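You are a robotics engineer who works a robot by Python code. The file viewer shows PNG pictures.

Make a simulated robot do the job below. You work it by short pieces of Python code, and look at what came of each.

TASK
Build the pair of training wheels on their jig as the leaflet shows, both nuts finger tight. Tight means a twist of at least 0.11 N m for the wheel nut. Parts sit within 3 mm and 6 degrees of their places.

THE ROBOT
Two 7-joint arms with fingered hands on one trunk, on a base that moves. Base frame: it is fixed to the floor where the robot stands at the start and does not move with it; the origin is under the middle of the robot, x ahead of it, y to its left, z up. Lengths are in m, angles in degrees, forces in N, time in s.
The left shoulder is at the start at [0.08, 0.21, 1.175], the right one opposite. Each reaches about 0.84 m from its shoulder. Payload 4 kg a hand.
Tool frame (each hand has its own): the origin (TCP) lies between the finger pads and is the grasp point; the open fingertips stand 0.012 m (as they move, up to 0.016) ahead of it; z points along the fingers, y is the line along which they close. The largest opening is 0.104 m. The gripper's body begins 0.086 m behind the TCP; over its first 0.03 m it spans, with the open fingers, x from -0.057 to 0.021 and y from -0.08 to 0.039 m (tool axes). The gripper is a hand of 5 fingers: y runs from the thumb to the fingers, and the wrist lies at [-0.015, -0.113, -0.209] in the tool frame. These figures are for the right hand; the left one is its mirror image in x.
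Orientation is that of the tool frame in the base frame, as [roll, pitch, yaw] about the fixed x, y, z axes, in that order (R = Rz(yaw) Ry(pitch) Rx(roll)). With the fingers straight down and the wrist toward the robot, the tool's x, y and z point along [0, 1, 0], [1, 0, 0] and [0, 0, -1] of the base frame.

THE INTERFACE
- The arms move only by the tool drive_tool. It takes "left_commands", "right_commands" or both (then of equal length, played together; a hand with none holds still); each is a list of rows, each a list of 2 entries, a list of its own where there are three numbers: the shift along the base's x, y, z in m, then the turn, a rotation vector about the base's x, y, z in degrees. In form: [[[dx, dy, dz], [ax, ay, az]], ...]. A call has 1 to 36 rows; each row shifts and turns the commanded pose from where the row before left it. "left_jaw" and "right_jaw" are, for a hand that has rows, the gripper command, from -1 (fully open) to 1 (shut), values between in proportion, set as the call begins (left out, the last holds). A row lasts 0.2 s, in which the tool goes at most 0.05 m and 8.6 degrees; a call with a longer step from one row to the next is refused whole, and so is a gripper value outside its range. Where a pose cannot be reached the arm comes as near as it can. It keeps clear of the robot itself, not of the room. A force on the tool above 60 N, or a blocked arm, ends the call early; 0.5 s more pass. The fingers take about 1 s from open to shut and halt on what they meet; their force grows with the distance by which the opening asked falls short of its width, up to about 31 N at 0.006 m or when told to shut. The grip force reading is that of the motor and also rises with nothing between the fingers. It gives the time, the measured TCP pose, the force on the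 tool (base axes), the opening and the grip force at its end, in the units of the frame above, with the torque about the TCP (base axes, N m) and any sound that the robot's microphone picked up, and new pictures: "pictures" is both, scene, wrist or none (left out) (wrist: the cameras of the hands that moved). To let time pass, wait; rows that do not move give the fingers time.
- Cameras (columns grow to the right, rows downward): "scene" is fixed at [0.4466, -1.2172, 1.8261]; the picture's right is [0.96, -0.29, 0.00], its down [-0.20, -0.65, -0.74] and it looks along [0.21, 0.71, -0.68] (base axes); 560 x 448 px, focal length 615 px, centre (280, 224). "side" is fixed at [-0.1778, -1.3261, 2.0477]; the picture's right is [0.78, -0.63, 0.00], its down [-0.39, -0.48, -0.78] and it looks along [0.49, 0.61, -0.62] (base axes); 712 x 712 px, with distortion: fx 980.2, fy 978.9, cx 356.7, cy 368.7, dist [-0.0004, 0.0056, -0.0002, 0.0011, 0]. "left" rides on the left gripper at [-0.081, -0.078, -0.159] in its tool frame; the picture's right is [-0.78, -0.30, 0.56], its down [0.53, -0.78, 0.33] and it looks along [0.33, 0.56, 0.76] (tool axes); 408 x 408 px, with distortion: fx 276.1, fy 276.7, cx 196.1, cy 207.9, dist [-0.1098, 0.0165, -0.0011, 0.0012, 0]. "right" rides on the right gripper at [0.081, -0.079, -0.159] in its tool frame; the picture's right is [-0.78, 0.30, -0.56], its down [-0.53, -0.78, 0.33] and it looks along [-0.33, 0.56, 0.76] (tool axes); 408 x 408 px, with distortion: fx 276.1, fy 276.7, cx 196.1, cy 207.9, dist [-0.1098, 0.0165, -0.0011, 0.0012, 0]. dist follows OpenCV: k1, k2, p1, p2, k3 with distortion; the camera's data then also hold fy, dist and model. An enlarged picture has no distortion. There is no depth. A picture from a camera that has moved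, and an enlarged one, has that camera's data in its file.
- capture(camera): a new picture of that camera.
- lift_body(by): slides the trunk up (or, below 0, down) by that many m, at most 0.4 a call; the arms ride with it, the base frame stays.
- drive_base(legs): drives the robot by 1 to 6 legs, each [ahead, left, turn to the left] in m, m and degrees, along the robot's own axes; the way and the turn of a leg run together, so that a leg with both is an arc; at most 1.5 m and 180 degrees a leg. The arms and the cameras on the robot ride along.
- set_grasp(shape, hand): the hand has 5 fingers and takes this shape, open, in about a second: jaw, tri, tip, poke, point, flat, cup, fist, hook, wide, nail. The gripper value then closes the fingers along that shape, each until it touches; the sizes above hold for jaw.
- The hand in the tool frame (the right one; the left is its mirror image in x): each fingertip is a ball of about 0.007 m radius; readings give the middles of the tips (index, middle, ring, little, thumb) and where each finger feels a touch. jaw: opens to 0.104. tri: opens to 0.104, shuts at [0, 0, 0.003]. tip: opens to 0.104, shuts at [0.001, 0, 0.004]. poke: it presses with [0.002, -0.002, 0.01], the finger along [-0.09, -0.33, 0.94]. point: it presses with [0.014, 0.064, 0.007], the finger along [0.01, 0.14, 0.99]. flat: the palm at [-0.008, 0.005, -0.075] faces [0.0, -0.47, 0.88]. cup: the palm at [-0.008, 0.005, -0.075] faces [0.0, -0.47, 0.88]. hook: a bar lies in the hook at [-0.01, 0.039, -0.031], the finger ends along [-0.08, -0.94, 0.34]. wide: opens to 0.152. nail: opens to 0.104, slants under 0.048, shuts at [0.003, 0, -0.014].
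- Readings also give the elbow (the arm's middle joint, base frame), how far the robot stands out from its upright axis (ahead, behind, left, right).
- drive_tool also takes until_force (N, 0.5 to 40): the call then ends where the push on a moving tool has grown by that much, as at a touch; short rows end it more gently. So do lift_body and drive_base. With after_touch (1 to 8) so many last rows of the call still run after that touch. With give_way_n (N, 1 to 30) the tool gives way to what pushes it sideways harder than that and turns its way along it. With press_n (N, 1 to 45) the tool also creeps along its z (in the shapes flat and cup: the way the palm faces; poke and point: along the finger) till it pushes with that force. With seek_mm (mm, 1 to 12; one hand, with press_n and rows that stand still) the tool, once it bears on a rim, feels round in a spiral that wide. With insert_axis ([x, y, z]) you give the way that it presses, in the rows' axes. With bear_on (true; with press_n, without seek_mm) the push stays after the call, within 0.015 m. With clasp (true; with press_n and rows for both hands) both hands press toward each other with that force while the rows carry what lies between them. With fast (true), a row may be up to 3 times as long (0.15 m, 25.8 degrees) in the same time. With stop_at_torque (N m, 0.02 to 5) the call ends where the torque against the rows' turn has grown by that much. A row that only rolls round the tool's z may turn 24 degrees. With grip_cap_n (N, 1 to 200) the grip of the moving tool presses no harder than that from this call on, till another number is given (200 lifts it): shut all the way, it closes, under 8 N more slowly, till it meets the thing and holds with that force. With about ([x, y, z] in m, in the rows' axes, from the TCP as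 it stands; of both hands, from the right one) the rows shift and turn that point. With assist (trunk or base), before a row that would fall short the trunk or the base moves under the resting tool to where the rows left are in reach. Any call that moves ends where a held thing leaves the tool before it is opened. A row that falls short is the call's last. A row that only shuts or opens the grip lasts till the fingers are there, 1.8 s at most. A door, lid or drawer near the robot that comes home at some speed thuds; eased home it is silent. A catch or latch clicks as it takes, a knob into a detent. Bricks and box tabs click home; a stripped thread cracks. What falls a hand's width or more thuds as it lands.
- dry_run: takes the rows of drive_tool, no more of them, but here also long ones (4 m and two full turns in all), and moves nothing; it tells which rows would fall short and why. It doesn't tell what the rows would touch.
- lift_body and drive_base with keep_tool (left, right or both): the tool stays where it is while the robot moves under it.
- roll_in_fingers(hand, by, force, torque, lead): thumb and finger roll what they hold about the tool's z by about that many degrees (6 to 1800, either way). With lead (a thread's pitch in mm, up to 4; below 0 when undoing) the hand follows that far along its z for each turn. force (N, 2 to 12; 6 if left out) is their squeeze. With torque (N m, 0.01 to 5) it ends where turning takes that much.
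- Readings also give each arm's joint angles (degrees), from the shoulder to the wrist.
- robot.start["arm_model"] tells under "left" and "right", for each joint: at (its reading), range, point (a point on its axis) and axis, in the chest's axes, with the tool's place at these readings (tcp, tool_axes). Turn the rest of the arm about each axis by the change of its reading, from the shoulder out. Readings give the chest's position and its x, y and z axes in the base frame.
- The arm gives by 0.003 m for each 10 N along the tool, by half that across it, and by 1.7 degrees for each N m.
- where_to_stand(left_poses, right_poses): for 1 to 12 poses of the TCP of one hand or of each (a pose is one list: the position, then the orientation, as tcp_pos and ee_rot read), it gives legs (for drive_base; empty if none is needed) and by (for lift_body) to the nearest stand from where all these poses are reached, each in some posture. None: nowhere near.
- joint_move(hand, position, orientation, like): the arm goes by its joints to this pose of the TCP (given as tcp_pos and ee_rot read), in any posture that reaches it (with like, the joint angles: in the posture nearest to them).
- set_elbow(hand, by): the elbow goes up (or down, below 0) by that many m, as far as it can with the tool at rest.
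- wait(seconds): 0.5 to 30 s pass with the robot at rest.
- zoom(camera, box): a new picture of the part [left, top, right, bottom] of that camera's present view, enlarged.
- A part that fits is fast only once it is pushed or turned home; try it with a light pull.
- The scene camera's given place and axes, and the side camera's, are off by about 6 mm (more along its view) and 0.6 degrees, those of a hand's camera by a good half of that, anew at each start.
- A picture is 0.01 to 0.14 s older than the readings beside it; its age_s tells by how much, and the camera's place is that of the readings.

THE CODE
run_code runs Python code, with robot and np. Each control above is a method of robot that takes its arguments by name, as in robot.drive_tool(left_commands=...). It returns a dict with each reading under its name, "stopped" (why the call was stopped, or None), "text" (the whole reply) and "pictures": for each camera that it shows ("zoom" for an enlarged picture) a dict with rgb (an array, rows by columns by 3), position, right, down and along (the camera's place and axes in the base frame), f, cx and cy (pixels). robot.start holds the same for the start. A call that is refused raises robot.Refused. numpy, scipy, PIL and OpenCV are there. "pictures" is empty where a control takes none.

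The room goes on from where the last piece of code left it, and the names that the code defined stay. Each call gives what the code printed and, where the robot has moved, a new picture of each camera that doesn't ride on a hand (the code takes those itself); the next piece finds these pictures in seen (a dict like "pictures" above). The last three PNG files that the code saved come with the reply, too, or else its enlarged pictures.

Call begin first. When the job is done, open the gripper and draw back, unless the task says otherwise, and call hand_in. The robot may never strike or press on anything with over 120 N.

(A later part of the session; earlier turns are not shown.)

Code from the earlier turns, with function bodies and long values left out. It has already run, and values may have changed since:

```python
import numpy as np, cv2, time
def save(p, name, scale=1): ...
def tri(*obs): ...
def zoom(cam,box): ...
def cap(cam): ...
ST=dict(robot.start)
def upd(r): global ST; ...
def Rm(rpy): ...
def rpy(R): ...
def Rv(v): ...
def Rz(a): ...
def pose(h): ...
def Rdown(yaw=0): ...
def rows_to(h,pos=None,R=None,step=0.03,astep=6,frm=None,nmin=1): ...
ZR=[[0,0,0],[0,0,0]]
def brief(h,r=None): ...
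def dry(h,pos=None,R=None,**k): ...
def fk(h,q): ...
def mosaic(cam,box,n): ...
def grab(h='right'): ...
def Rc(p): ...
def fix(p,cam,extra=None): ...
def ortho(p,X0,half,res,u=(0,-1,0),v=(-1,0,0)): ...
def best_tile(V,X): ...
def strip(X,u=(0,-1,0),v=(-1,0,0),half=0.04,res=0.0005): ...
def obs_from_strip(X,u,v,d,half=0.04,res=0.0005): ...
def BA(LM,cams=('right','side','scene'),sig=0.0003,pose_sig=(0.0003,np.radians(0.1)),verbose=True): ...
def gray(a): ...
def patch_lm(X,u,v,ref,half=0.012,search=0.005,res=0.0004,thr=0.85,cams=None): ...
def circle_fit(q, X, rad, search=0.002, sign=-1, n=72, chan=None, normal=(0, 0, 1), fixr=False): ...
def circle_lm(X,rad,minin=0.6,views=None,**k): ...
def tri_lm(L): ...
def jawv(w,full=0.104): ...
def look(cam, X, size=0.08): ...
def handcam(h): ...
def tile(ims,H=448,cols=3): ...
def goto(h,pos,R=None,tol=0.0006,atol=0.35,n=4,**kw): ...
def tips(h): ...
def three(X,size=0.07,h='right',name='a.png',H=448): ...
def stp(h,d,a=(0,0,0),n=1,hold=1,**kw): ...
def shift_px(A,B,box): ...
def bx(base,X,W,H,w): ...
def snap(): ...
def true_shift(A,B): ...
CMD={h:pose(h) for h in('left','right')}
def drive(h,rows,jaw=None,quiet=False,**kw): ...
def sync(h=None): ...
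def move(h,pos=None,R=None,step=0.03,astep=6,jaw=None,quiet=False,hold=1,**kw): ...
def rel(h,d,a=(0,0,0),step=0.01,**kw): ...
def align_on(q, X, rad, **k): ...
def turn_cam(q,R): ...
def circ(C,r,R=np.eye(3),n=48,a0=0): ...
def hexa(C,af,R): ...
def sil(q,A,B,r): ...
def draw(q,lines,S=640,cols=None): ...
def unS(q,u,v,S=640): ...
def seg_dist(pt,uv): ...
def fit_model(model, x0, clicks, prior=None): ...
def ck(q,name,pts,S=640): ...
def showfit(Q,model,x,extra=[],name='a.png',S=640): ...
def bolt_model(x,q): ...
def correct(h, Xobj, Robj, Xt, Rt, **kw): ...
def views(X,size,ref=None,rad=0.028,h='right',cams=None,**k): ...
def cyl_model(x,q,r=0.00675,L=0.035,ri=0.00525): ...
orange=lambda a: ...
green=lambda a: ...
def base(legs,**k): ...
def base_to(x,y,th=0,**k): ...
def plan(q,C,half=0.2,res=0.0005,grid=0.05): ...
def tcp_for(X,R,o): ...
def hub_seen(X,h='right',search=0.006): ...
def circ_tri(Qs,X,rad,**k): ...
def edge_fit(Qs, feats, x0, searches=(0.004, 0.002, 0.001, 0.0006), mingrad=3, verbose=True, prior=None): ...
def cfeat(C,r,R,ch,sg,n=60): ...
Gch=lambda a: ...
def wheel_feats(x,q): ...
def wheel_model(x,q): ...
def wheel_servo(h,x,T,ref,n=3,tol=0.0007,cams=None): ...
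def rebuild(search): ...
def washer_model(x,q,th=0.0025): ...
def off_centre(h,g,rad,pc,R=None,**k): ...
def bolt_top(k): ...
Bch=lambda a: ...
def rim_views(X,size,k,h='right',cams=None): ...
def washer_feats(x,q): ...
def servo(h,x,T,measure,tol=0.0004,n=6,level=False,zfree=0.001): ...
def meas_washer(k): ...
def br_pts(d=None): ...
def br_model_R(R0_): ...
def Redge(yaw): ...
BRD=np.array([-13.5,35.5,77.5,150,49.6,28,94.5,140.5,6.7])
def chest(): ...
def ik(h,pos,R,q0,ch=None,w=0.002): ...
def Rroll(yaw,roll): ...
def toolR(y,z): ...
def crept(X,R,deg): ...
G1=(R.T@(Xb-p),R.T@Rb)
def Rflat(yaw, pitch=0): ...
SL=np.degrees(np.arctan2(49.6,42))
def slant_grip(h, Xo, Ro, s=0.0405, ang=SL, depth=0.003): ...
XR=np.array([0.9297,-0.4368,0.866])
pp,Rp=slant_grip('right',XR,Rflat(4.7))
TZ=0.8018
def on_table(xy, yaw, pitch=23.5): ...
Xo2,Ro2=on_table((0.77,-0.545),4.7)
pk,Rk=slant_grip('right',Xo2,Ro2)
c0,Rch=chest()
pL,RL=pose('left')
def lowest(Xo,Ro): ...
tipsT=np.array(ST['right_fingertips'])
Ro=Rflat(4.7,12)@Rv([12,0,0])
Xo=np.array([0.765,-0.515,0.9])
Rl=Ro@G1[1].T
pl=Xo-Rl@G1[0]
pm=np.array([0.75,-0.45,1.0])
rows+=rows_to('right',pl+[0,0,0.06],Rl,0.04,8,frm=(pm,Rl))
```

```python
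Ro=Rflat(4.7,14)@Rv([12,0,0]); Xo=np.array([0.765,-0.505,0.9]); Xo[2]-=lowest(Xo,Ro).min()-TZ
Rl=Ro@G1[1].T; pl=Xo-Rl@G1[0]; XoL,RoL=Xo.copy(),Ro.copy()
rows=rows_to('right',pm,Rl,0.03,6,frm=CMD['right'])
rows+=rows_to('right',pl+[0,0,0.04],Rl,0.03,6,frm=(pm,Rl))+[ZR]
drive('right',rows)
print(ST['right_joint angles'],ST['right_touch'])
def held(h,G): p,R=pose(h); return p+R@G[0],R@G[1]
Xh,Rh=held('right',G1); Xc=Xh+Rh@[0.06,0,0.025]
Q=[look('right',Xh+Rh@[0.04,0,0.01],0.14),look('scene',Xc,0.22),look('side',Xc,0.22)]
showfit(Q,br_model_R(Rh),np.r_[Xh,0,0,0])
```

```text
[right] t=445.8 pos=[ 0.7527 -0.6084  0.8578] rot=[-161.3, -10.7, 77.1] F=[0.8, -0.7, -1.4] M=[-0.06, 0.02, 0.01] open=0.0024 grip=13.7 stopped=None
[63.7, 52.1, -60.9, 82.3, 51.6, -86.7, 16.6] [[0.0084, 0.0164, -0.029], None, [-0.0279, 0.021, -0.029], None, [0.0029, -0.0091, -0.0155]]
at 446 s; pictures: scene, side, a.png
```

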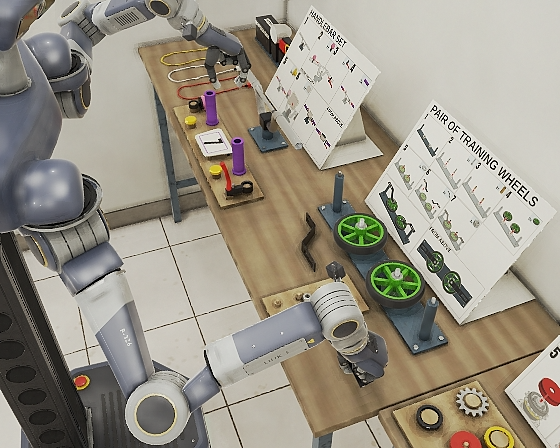

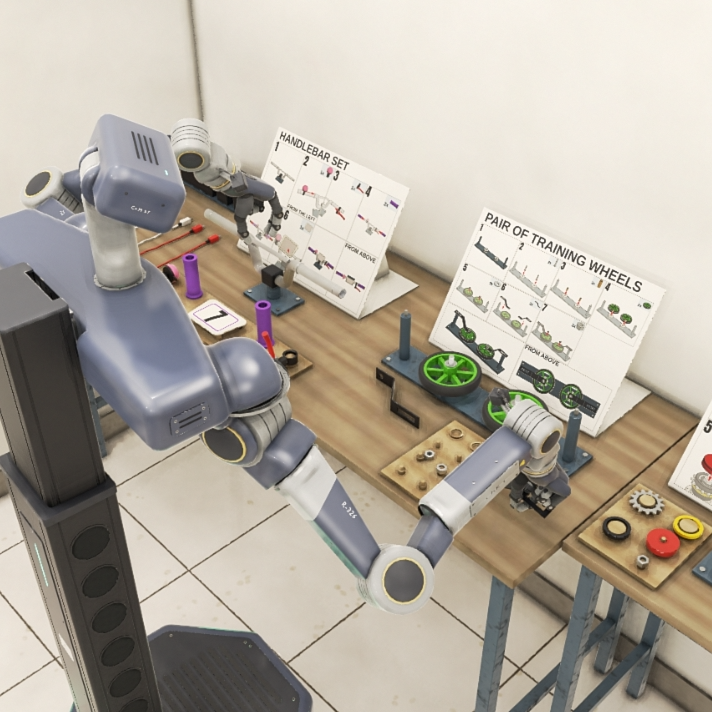

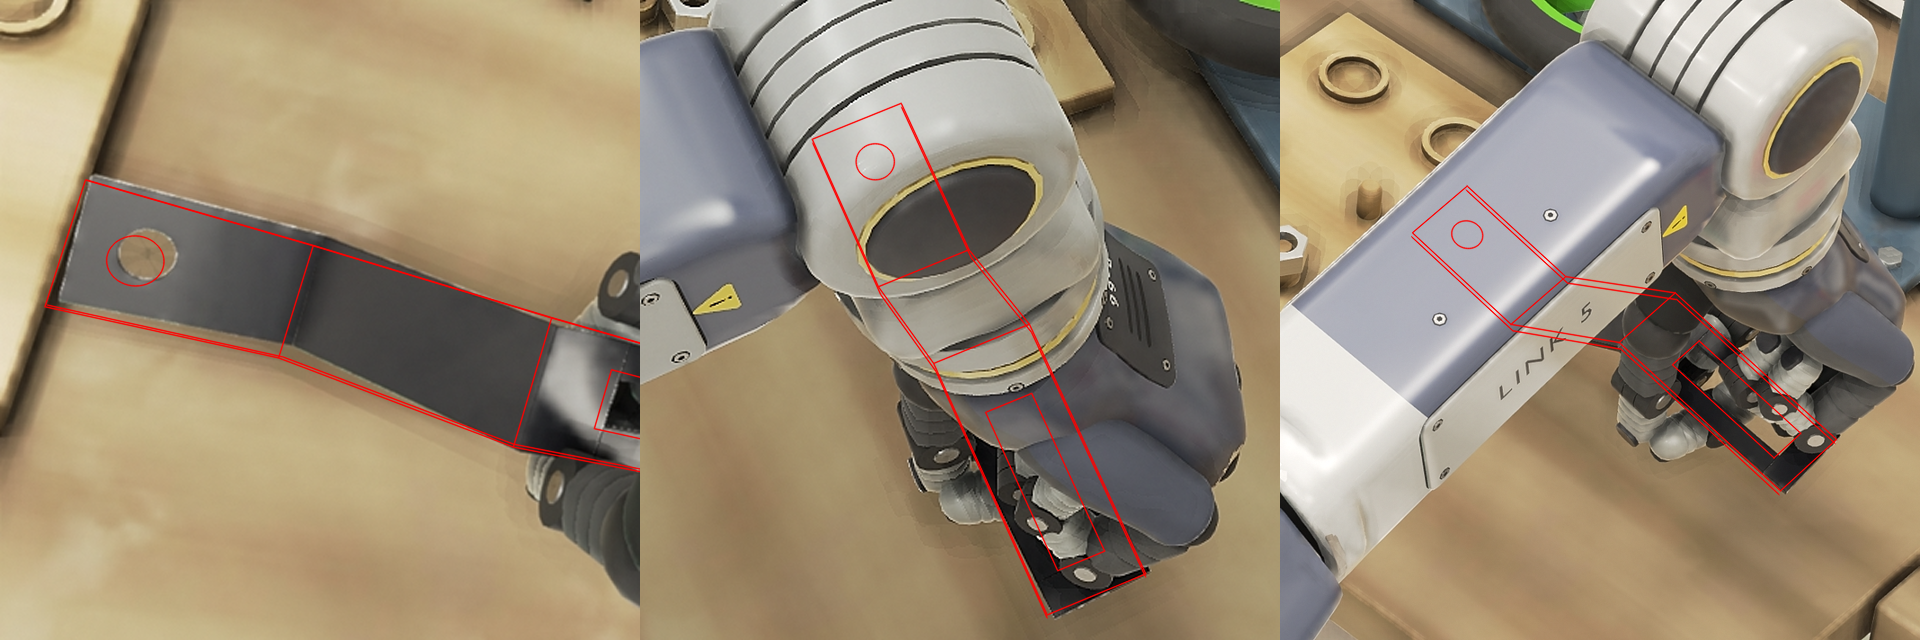

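```python
rel('right',[0,0,-0.025],step=0.01)
r=drive('right',[[[0,0,-0.002],[0,0,0]]]*10,until_force=2.0)
print(ST['right_touch'],(np.array(tips('right'))[:,2]-TZ).round(4), pl)
Xh,Rh=held('right',G1); print((lowest(Xh,Rh)[:8]-TZ).round(4))
```

```text
[right] t=447.1 pos=[ 0.753  -0.6096  0.8306] rot=[-161.3, -10.7, 77.1] F=[0.4, -0.2, -1.5] M=[-0.06, 0.04, -0.01] open=0.001 grip=13.9 stopped=None
[right] t=449.6 pos=[ 0.753  -0.6099  0.8129] rot=[-161.4, -10.6, 77.1] F=[0.4, 0.0, 0.2] M=[-0.05, 0.03, 0.02] open=0.0005 grip=13.7 stopped=None
[[0.0097, 0.0164, -0.0316], None, [-0.0268, 0.0213, -0.0299], None, None] [0.0086 0.0072 0.0696 0.0723 0.0113] [ 0.7517 -0.6081  0.8186]
[ 0.012   0.      0.0369  0.0197  0.0062 -0.0058  0.0312  0.0139]
at 450 s; pictures: scene, side
```

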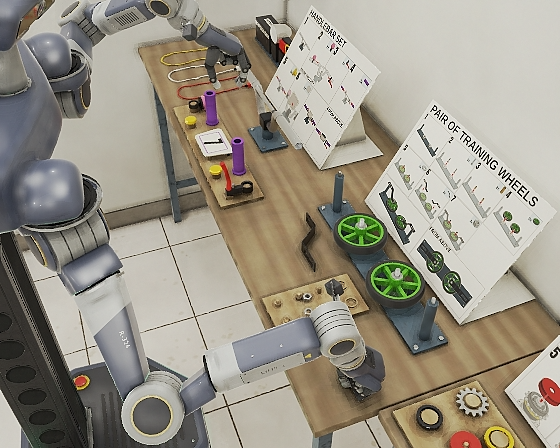

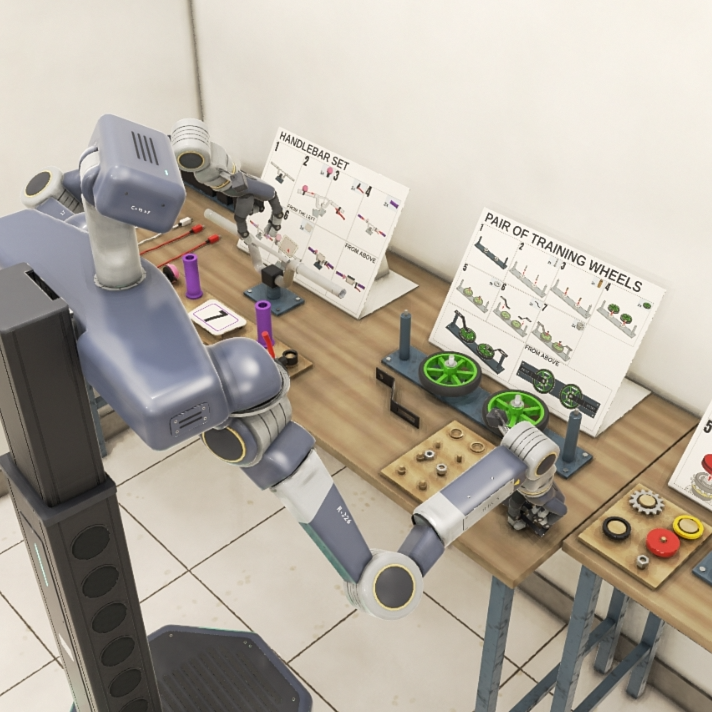

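```python
drive('right',[[[0,0,0.002],[0,0,0]]]*3+[ZR],jaw=jawv(0.012))
drive('right',[[[0,0,0.001],[0,0,0]]]*2+[ZR]*2,jaw=jawv(0.022)); print(ST.get('right_touch'),(np.array(tips('right'))[:,2]-TZ).round(4))
Xh,Rh=held('right',G1); Xc=Xh+Rh@[0.08,0,0.025]
Q=[look('right',Xh+Rh@[0.06,0,0.01],0.18),look('scene',Xc,0.18),look('side',Xc,0.18)]
showfit(Q,br_model_R(Rh),np.r_[Xh,0,0,0])
```

```text
[right] t=450.8 pos=[ 0.7523 -0.6113  0.8191] rot=[-161.4, -10.6, 77.1] F=[-0.2, 0.0, -0.2] M=[0.01, 0.01, 0.05] open=0.0105 grip=0.1 stopped=None
[right] t=451.9 pos=[ 0.7508 -0.6092  0.8212] rot=[-161.4, -10.6, 77.1] F=[-0.4, 0.5, -1.0] M=[-0.03, 0.01, -0.01] open=0.0218 grip=0.0 stopped=None
[None, [-0.012, 0.0217, -0.0199], None, None, None] [0.0116 0.0086 0.0696 0.074  0.0225]
at 452 s; pictures: scene, side, a.png
```

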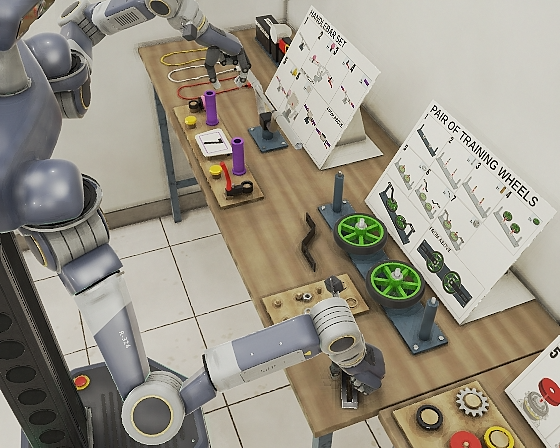

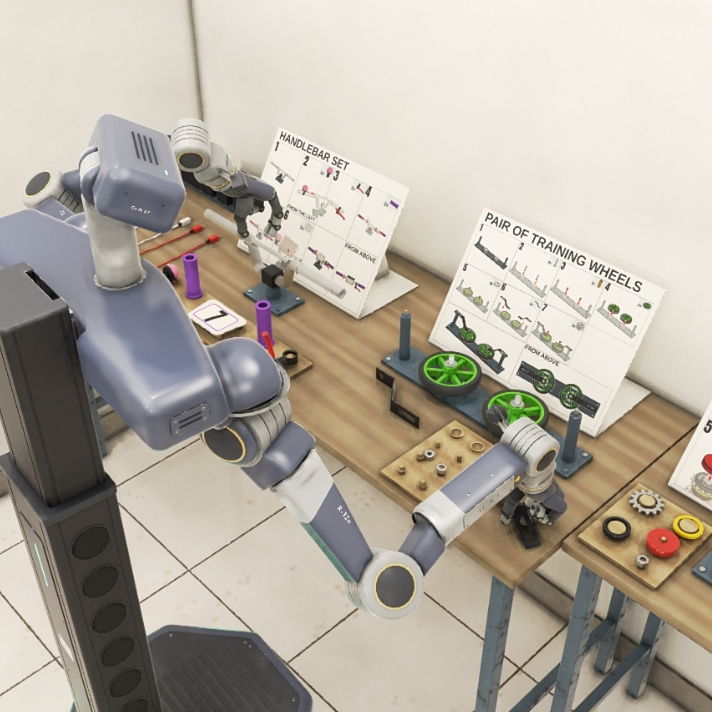

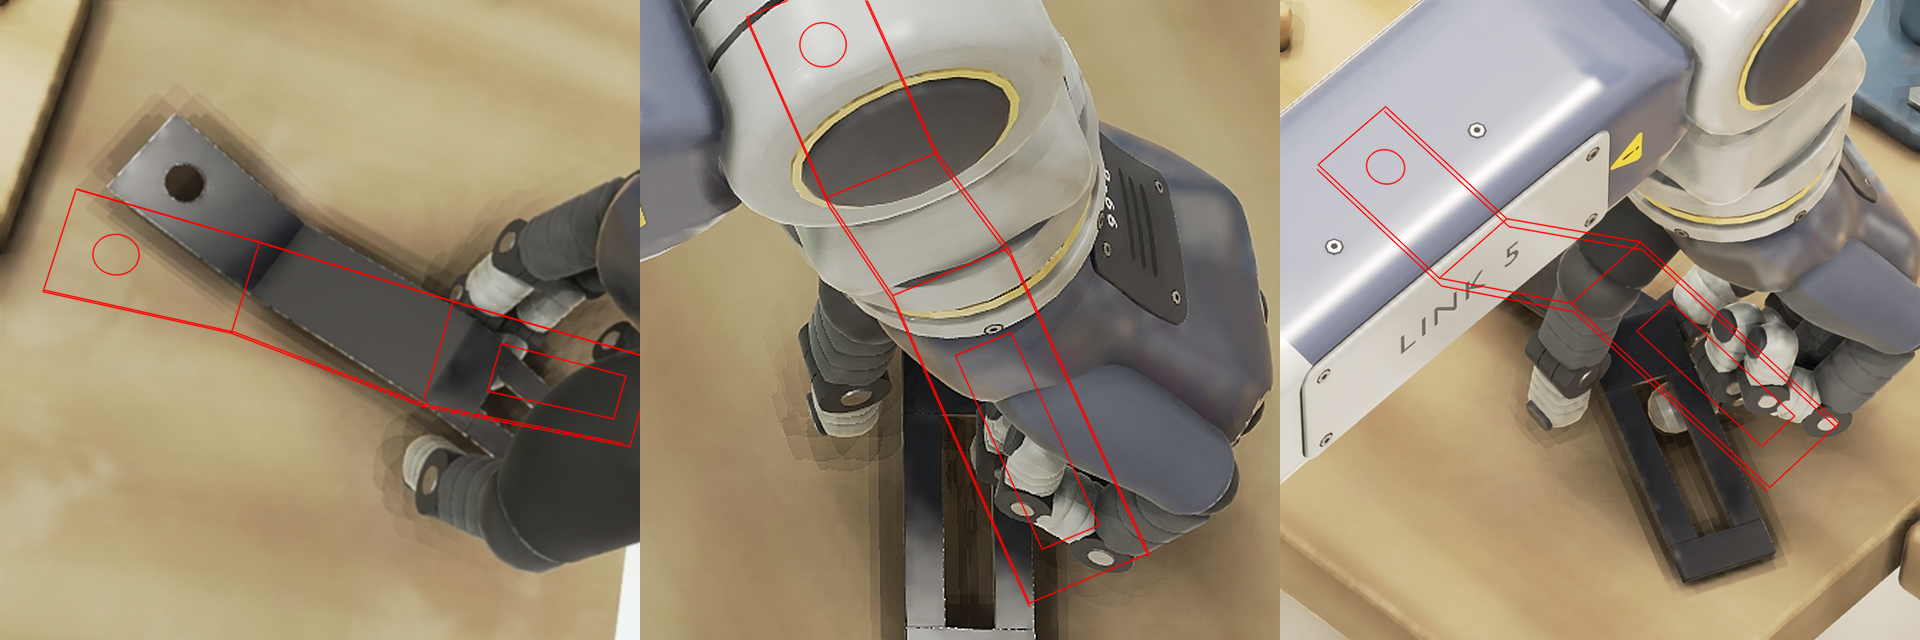

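```python
drive('right',[[[0.0015,0,0.002],[0,0,0]]]*3+[ZR],jaw=jawv(0.04)); print(ST.get('right_touch'),(np.array(tips('right'))[:,2]-TZ).round(4))
drive('right',[[[0.001,0,0.002],[0,0,0]]]*2+[ZR],jaw=jawv(0.058)); print(ST.get('right_touch'),(np.array(tips('right'))[:,2]-TZ).round(4))
Q=[look('right',Xh+Rh@[0.06,0,0.01],0.18),look('scene',Xc,0.18),look('side',Xc,0.18)]
save(np.hstack([draw(q,[]) for q in Q]),'a.png')
```

```text
[right] t=452.8 pos=[ 0.7553 -0.6089  0.8266] rot=[-161.4, -10.6, 77.1] F=[1.3, 0.6, 0.5] M=[0.0, 0.01, -0.03] open=0.0384 grip=0.1 stopped=None
[None, [-0.012, 0.0217, -0.0199], None, None, None] [0.0146 0.0107 0.0736 0.0782 0.0314]
[right] t=453.6 pos=[ 0.7584 -0.6082  0.8313] rot=[-161.4, -10.6, 77.1] F=[0.0, -0.2, 0.4] M=[-0.03, -0.04, 0.02] open=0.0561 grip=0.0 stopped=None
[None, [-0.012, 0.0217, -0.0199], None, None, None] [0.0169 0.0125 0.0783 0.0829 0.0388]
at 454 s; pictures: scene, side, a.png
```

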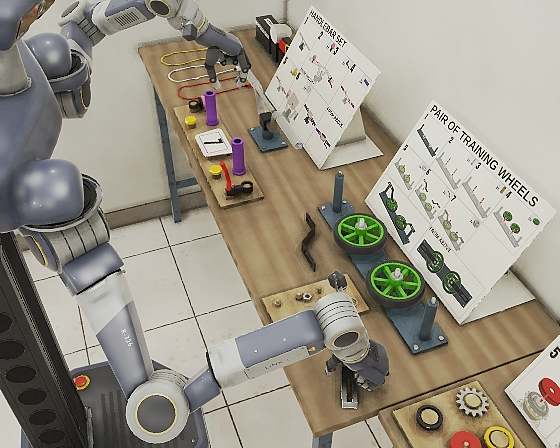

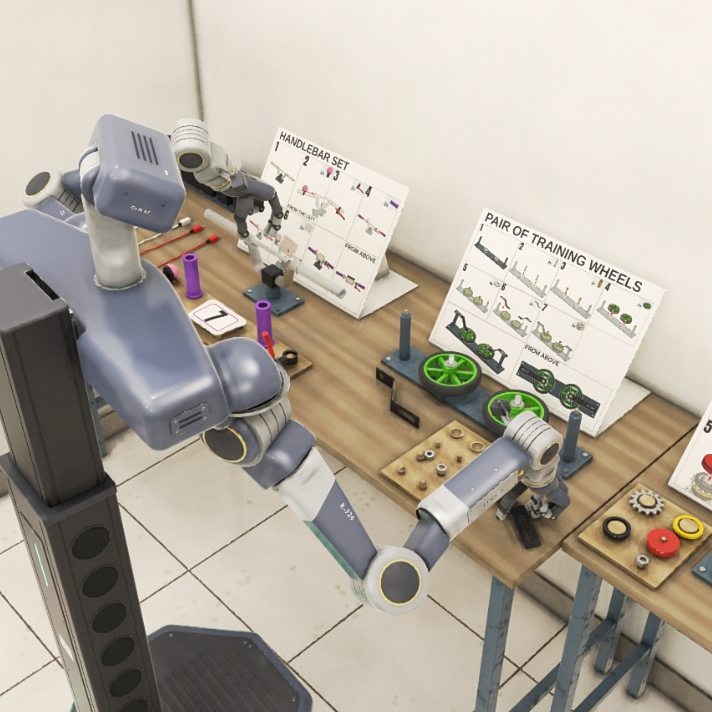

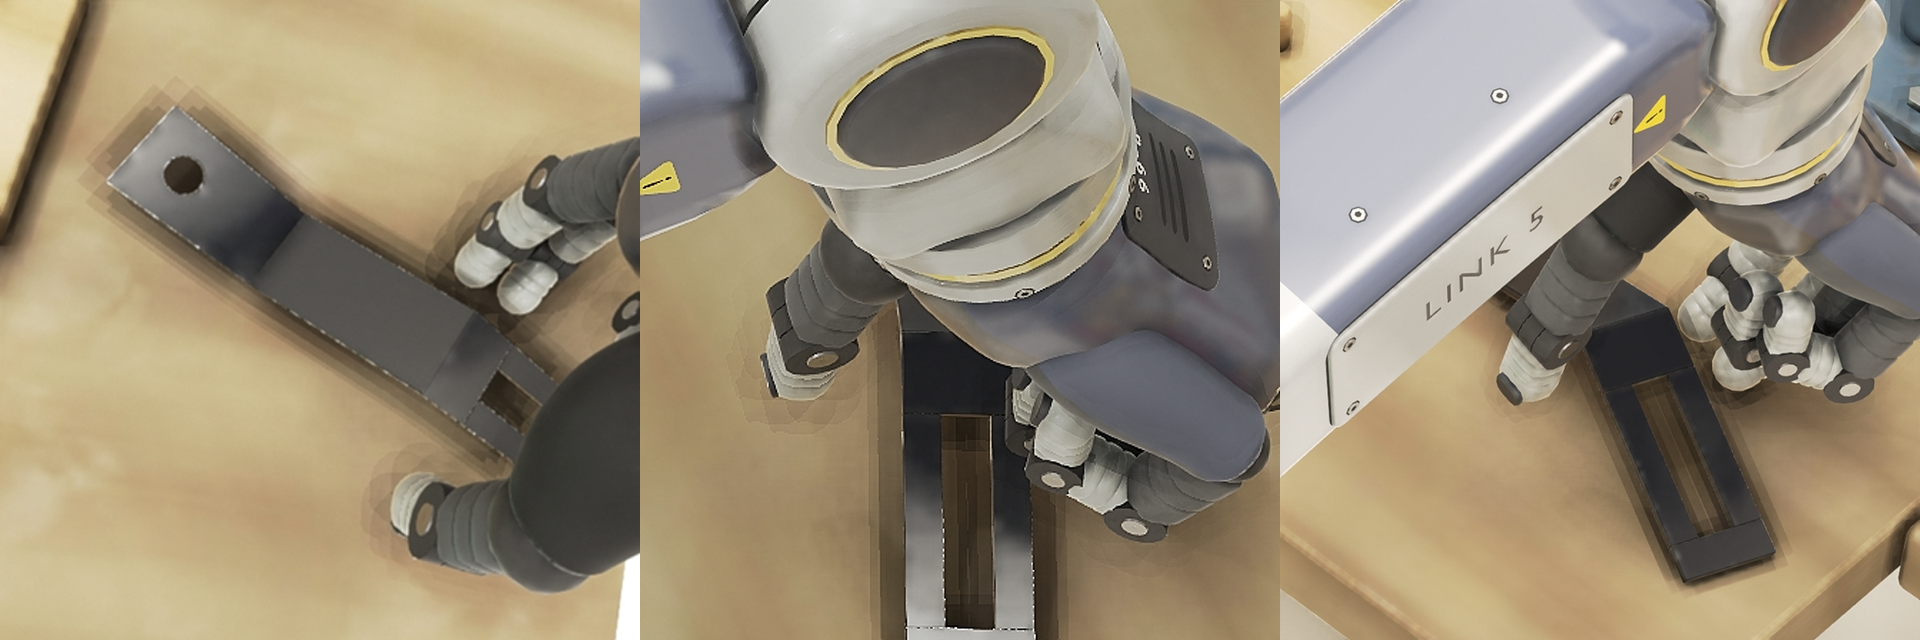

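```python
rel('right',[0.005,0,0.05],step=0.015)
Xo,Ro=on_table((0.764,-0.545),-17)
pk,Rk=slant_grip('right',Xo,Ro)
move('right',pk-0.05*Rk[:,2],Rk,jaw=jawv(0.05),step=0.02,astep=7)
print(ST['right_joint angles'])
Xc=Xo+Ro@[0.07,0,0.025]
Q=[look('right',Xo+Ro@[0.05,0,0.02],0.16),look('scene',Xc,0.2),look('side',Xc,0.2)]
showfit(Q,br_model_R(Ro),np.r_[Xo,0,0,0])
```

```text
[right] t=454.7 pos=[ 0.7634 -0.6071  0.8823] rot=[-161.3, -10.7, 77.1] F=[0.8, 0.6, 0.3] M=[0.03, 0.0, -0.01] open=0.0564 grip=0.0 stopped=None
[right] t=456.3 pos=[ 0.7615 -0.5581  0.8697] rot=[-179.7, 26.2, 73.2] F=[-0.2, 0.3, -0.1] M=[-0.01, -0.01, 0.02] open=0.0501 grip=0.0 stopped=None
[49.7, 54.2, -82.7, 98.6, 10.3, -98.0, 43.3]
at 456 s; pictures: scene, side, a.png
```

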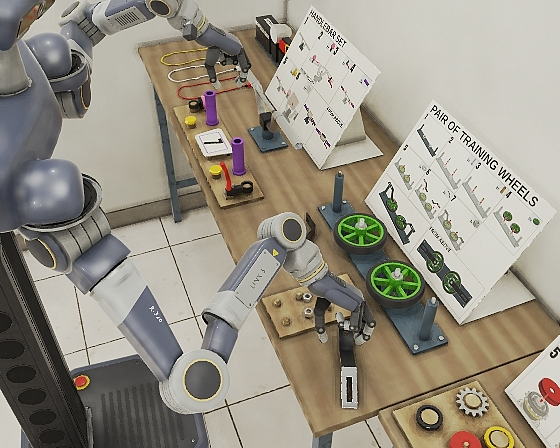

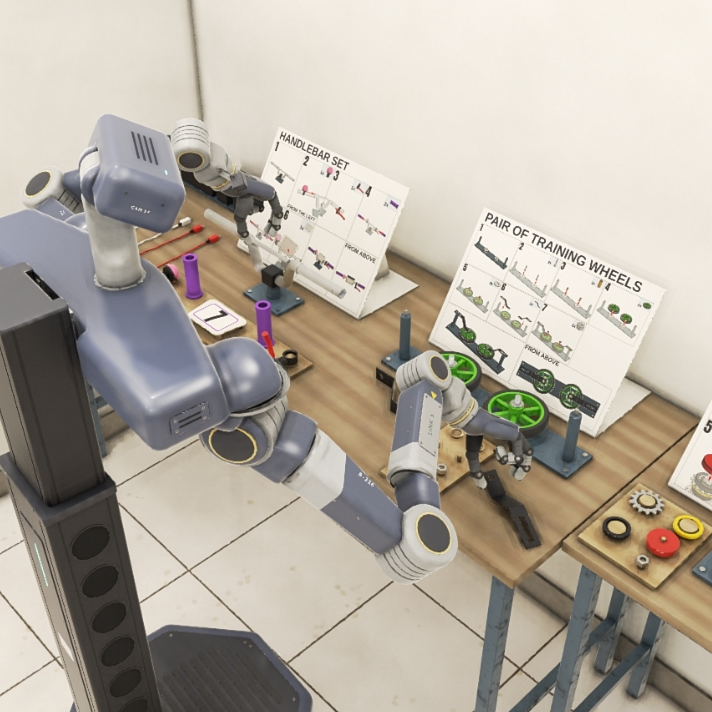

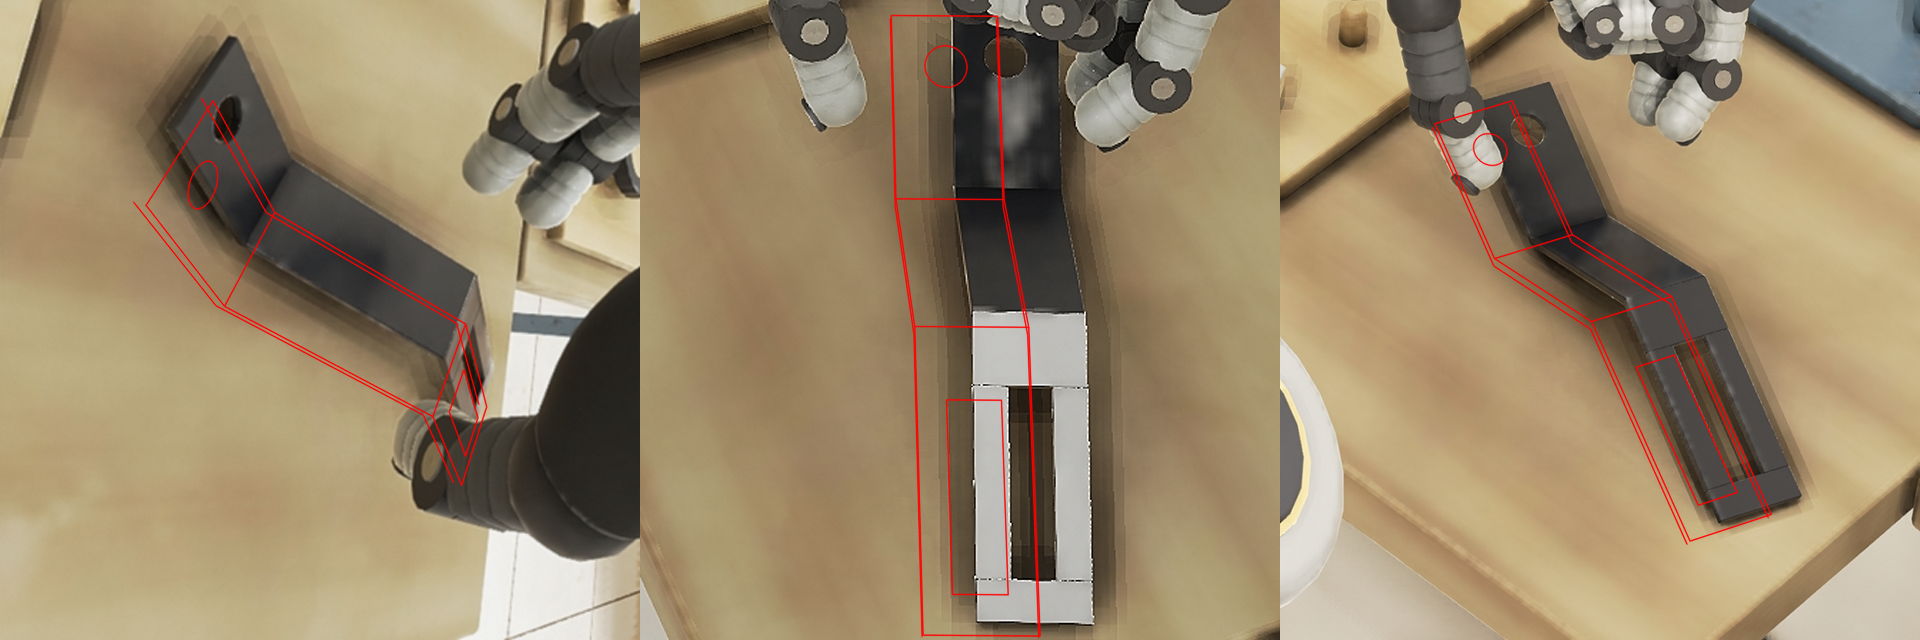

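```python
cl=ck(Q[0],'hc*',[(228,119)])+ck(Q[0],'t+*',[(236,37),(293,160),(476,274)])+ck(Q[0],'t-*',[(174,126),(247,244),(447,357)])
cl+=ck(Q[1],'hc*',[(1005-640,57)])+ck(Q[1],'t+*',[(1061-640,189),(1085-640,312),(1093-640,623)])+ck(Q[1],'t-*',[(955-640,188),(973-640,311),(977-640,622)])
cl+=ck(Q[1],'slot*',[(1008-640,386),(1053-640,387),(1055-640,579),(1011-640,579)])
cl+=ck(Q[2],'hc*',[(1528-1280,130)])+ck(Q[2],'t+*',[(1550-1280,83),(1607-1280,216),(1705-1280,276),(1801-1280,492)])+ck(Q[2],'t-*',[(1532-1280,238),(1628-1280,298),(1721-1280,517)])
m=br_model_R(Ro)
x=fit_model(m,np.r_[Xo+[0.015,0,0],0,0,0],cl); print(x)
x=fit_model(m,np.r_[x,BRD],cl); print(x)
showfit(Q,m,x)
Xo1=x[:3]; Ro1=Rv(x[3:6])@Ro; print(Ro1.round(3), lowest(Xo1,Ro1)[:8]-TZ)
```

```text
rms mm 0.568 max 1.78
[ 0.7899 -0.515   0.8173 -0.2324  0.961  -1.0811]
rms mm 0.319 max 0.85
[  0.7899  -0.5152   0.8174  -0.2183   0.6955  -1.1337 -14.0578  35.4764  77.0916 149.837   49.4021  27.2953  94.4228 140.1578   5.3991]
[[-0.29   0.95  -0.113]
 [-0.873 -0.311 -0.376]
 [-0.392 -0.01   0.92 ]] [ 0.0194 -0.0001  0.029   0.0009  0.0197  0.0002  0.0293  0.0012]
at 456 s; pictures: a.png
```

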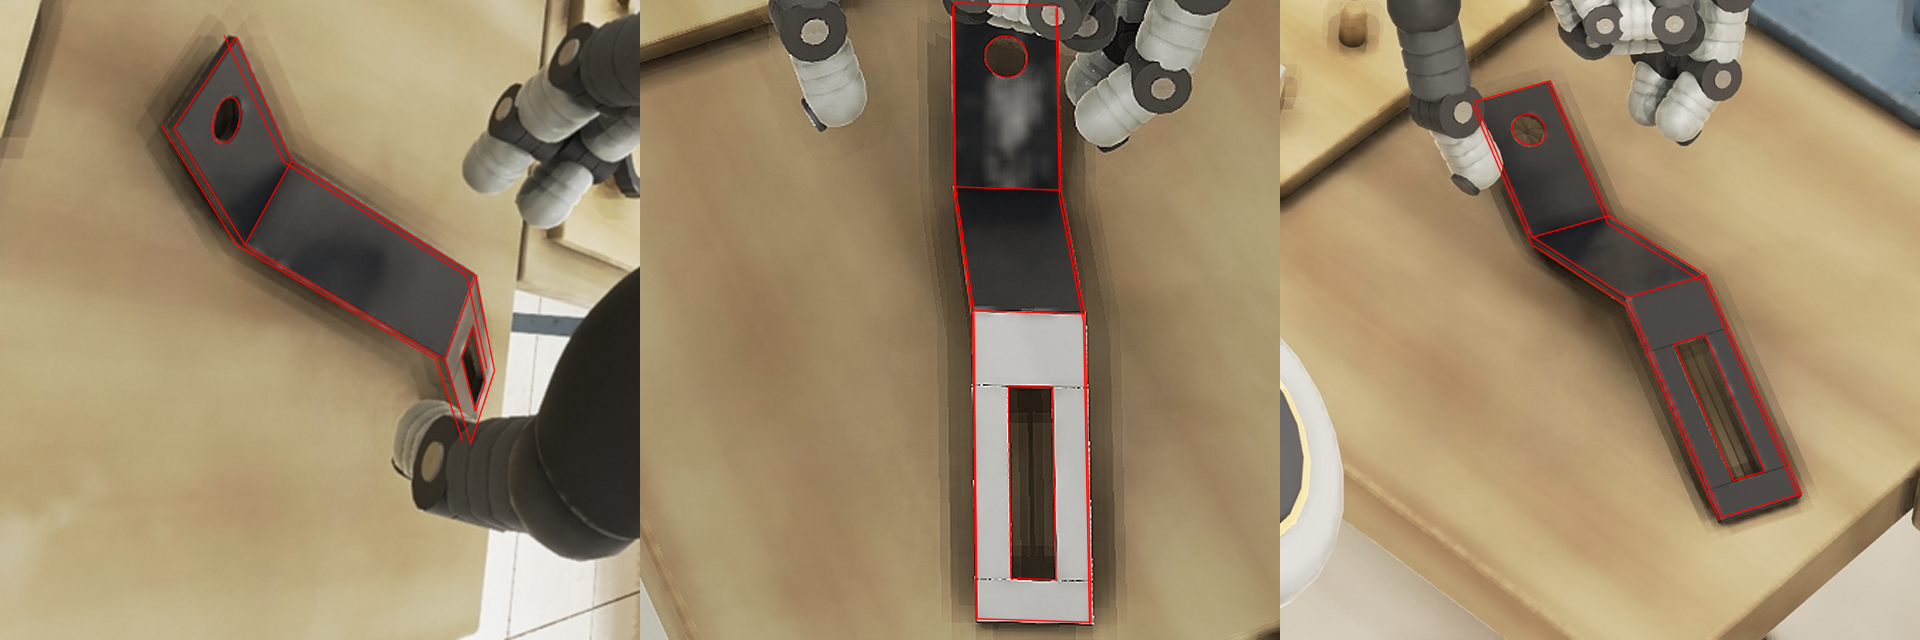

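```python
BRD[:]=[-14,35.5,77.2,150,49.6,27.6,94.4,140.2,5.4]
def upd(r):
    for k in ('left_touch','right_touch'):
        if k.split('_')[0]+'_tcp_pos' in r: ST[k]=None
    return _upd0(r)
```

```text
at 456 s; pictures: none, as the robot has not moved
```

```python
def upd(r):
    for h in('left','right'):
        if h+'_tcp_pos' in r: ST[h+'_touch']=None
    for k,v in r.items():
        if k!='pictures': ST[k]=v
    return r
Ro1=Rflat(-18.2,23.3); Xo1=np.array([0.7899,-0.5152,0.8174])
pk,Rk=slant_grip('right',Xo1,Ro1,depth=0.0025)
move('right',pk-0.04*Rk[:,2],Rk,jaw=jawv(0.04),step=0.01)
move('right',pk,Rk,step=0.008,hold=2)
print(pk,ST['right_fingertips'],ST['right_touch'])
sd=np.array([np.cos(np.radians(SL)),0,np.sin(np.radians(SL))]); nd=np.array([-sd[2],0,sd[0]])
def tips_sl(h,Xo,Ro): 
    T=(tips(h)-Xo)@Ro-[0.0355,0,0]; return (np.stack([T@sd,T[:,1],T@nd],1)[[0,1,4]]*1000).round(1)
print(tips_sl('right',Xo1,Ro1))
Xc=Xo1+Ro1@[0.06,0,0.03]
Q=[look('right',Xc,0.1),look('scene',Xc,0.1),look('side',Xc,0.1)]
showfit(Q,br_model_R(Ro1),np.r_[Xo1,0,0,0])
```

```text
[right] t=457.2 pos=[ 0.774  -0.562   0.8599] rot=[179.9, 26.4, 71.7] F=[0.2, -0.4, 0.9] M=[-0.01, 0.03, 0.03] open=0.0411 grip=0.0 stopped=None
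[right] t=458.9 pos=[ 0.7691 -0.5795  0.8224] rot=[179.9, 26.3, 71.7] F=[-0.5, -0.5, -1.1] M=[0.02, 0.03, 0.02] open=0.041 grip=0.0 stopped=None
[ 0.7687 -0.5796  0.8236] [[0.0096, 0.0274, 0.0044], [-0.0088, 0.0272, 0.0026], [-0.0249, -0.007, -0.056], [-0.0356, -0.0083, -0.0618], [-0.0004, -0.0282, 0.002]] None
[[ 30.2  27.7  -2.9]
 [ 48.6  27.5  -1.1]
 [ 40.1 -27.9  -0.6]]
at 459 s; pictures: scene, side, a.png
```

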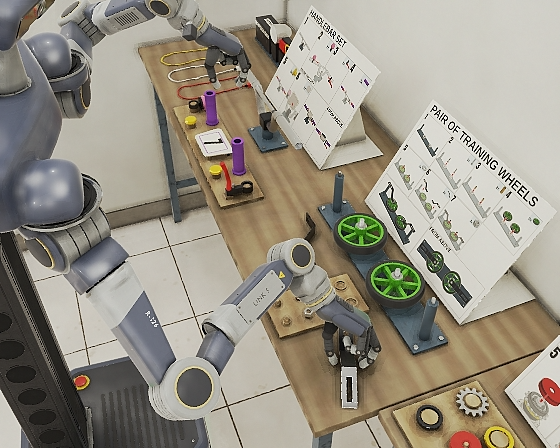

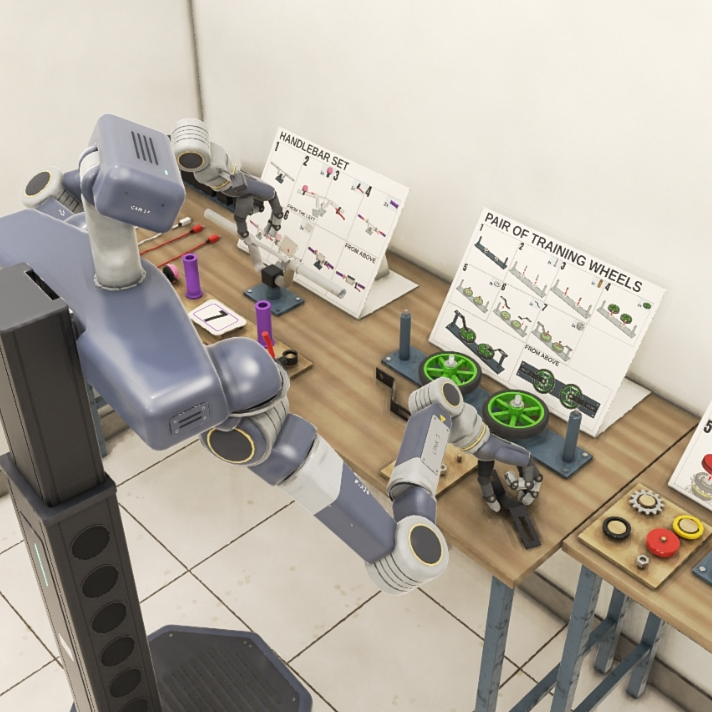

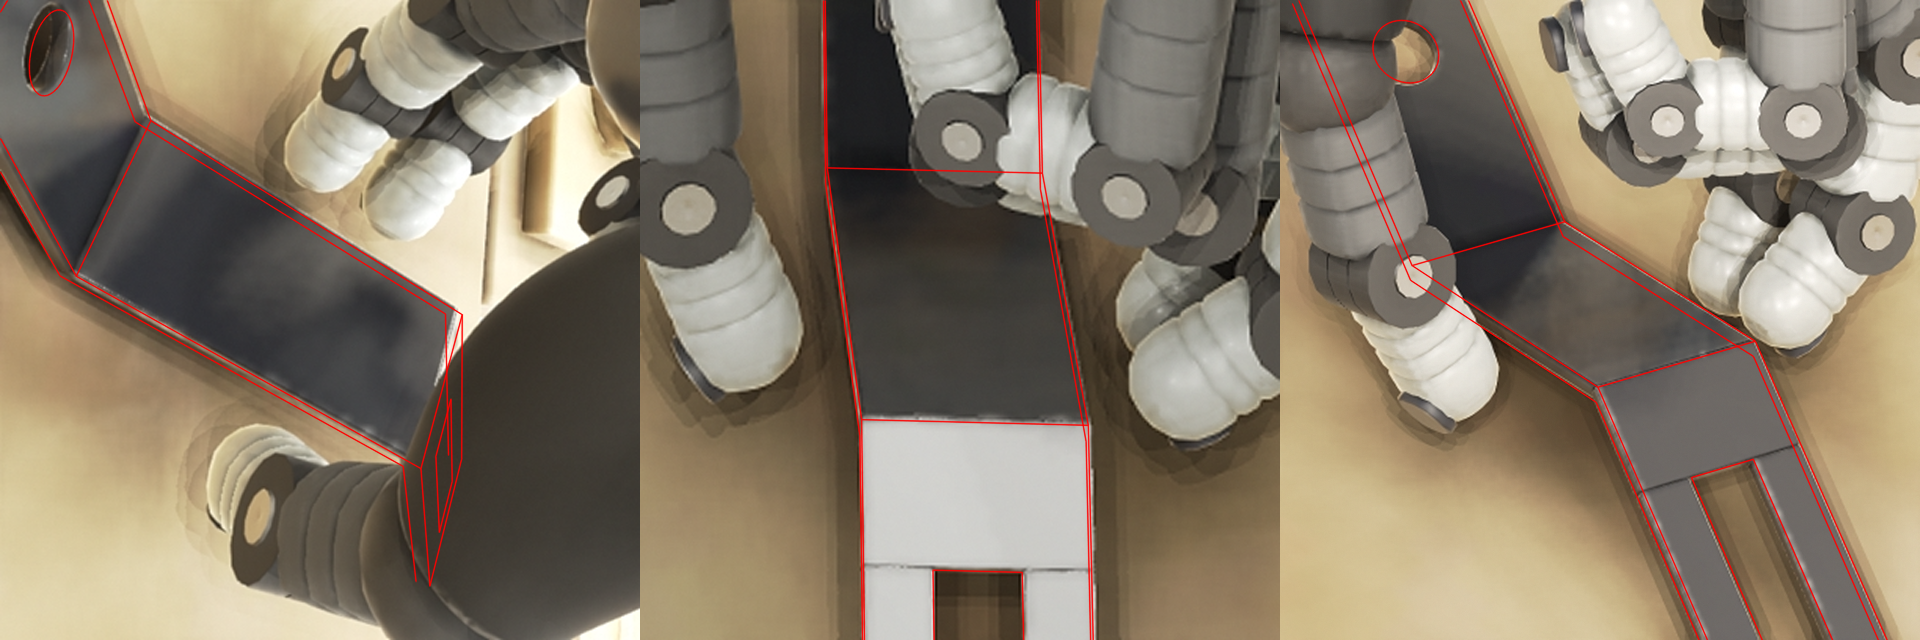

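```python
pk,Rk=slant_grip('right',Xo1,Ro1,depth=0.0031,ang=SL-4)
move('right',pk,Rk,step=0.008,hold=2)
print(tips_sl('right',Xo1,Ro1))
drive('right',[ZR],jaw=1,grip_cap_n=9)
print(ST['right_touch'],ST['right_fingertips']); print(tips_sl('right',Xo1,Ro1))
Q=[look('right',Xc,0.13),look('scene',Xc,0.13),look('side',Xc,0.13)]
showfit(Q,br_model_R(Ro1),np.r_[Xo1,0,0,0])
```

```text
[right] t=459.6 pos=[ 0.7685 -0.58    0.8236] rot=[-180.0, 22.5, 71.9] F=[0.3, -0.8, -0.7] M=[0.05, 0.05, 0.0] open=0.041 grip=0.1 stopped=None
[[ 31.   27.3  -1.5]
 [ 49.5  27.1  -0.9]
 [ 41.2 -28.3   0.2]]
[right] t=460.9 pos=[ 0.7684 -0.5801  0.8235] rot=[-180.0, 22.6, 71.9] F=[0.2, -0.2, -0.2] M=[0.0, 0.02, 0.01] open=0.0256 grip=9.6 stopped=None
[[0.0087, 0.0117, 0.0042], [-0.0086, 0.0134, 0.0029], None, None, [-0.0001, -0.0148, 0.0025]] [[0.0093, 0.0173, 0.0041], [-0.0092, 0.018, 0.003], [-0.025, -0.007, -0.0569], [-0.0358, -0.0076, -0.0633], [0.0, -0.0213, 0.004]]
[[ 31.4  17.1  -1.3]
 [ 49.9  17.9  -1.5]
 [ 40.8 -21.5  -1.9]]
at 461 s; pictures: scene, side, a.png
```

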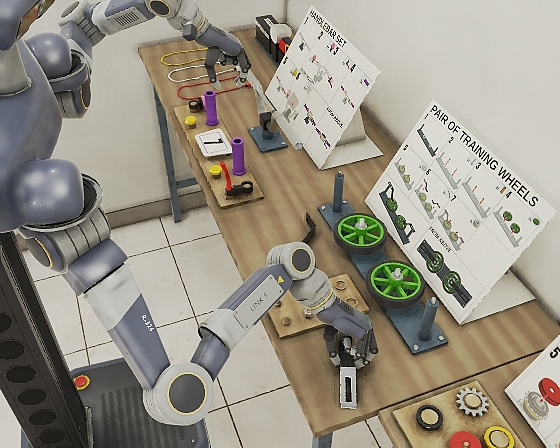

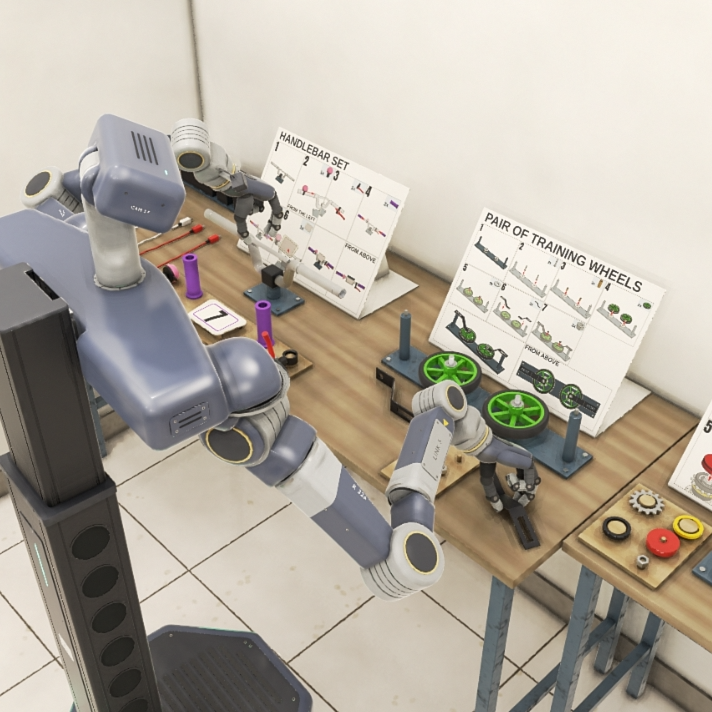

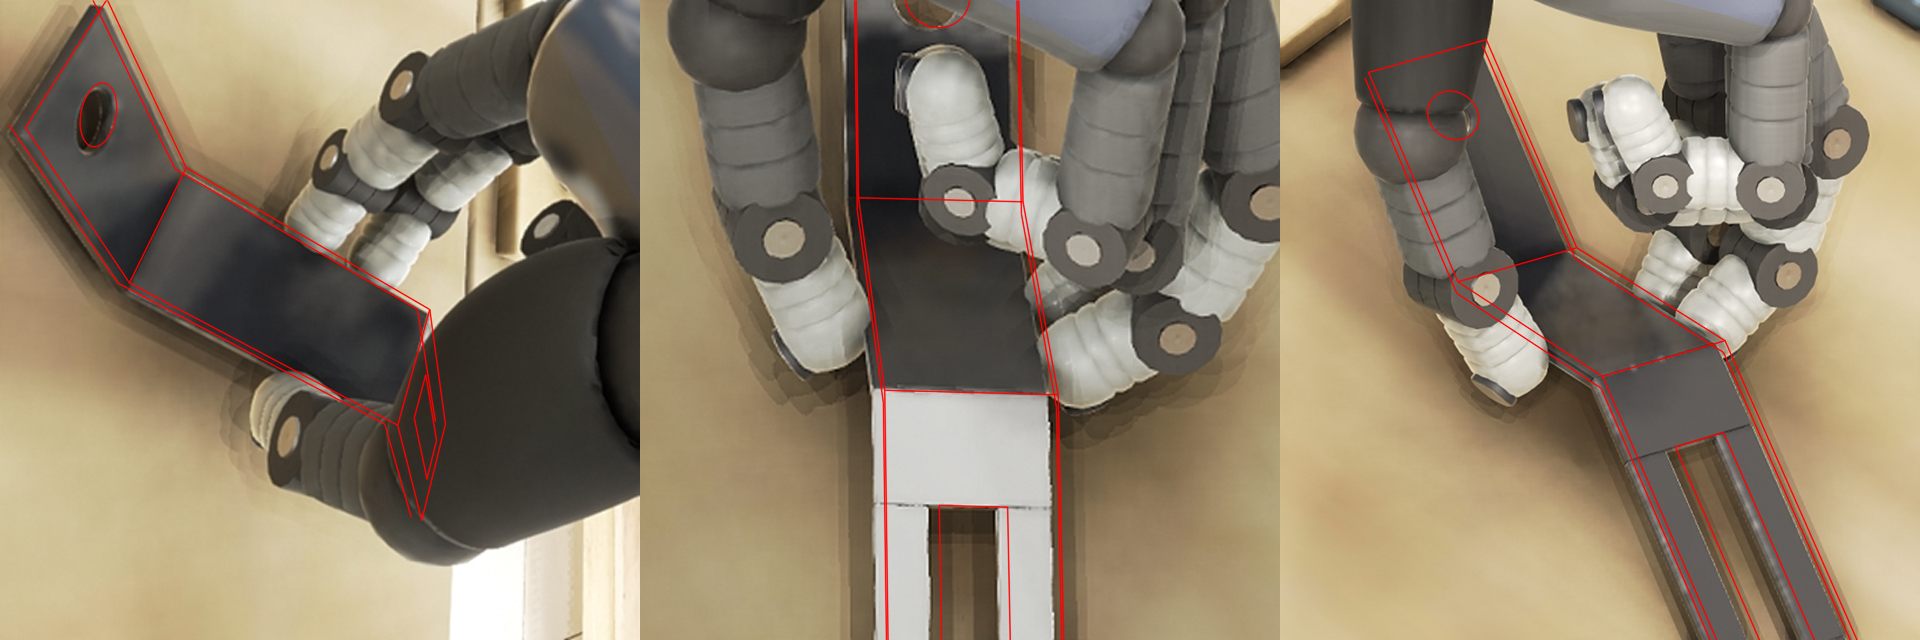

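```python
p,R=pose('right'); Xo1b=Xo1+Ro1@[0,-0.0015,0]; G1=(R.T@(Xo1b-p),R.T@Ro1)
rel('right',[0,0,0.025],step=0.008)
print(ST['right_touch'],ST['right_fingertips'])
def tool_for(G,Xo,Ro): Rt=Ro@G[1].T; return np.array(Xo)-Rt@G[0],Rt
RoR=Rflat(4.7)
p1,R1=tool_for(G1,[0.82,-0.46,0.915],RoR); p2,R2_=tool_for(G1,XR+[0,0,0.034],RoR)
rows=rows_to('right',p1,R1,0.025,6,frm=CMD['right'])+rows_to('right',p2,R2_,0.025,6,frm=(p1,R1))+[ZR]
print(len(rows),robot.dry_run(right_commands=rows)['text'])
Xh,Rh=held('right',G1); Xc=Xh+Rh@[0.065,0,0.025]
Q=[look('right',Xh+Rh@[0.04,0,0.015],0.13),look('scene',Xc,0.2),look('side',Xc,0.2)]
showfit(Q,br_model_R(Rh),np.r_[Xh,0,0,0])
```

```text
[right] t=462.4 pos=[ 0.7683 -0.5813  0.8482] rot=[-180.0, 22.6, 71.9] F=[-0.4, -0.2, 0.1] M=[-0.01, 0.01, -0.01] open=0.0244 grip=9.2 stopped=None
[[0.0084, 0.0126, 0.0033], [-0.0082, 0.0126, 0.0026], None, None, [0.0003, -0.016, 0.003]] [[0.009, 0.0165, 0.0036], [-0.0086, 0.0185, 0.0031], [-0.0244, -0.0048, -0.065], [-0.0364, -0.0061, -0.0697], [0.0, -0.0213, 0.004]]
12 every row is in reach
right fingertips at the last pose, as now bent (base frame): [[0.953, -0.493, 0.924], [0.955, -0.504, 0.937], [0.929, -0.469, 0.996], [0.928, -0.474, 1.008], [0.916, -0.501, 0.931]]
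at 462 s; pictures: scene, side, a.png
```

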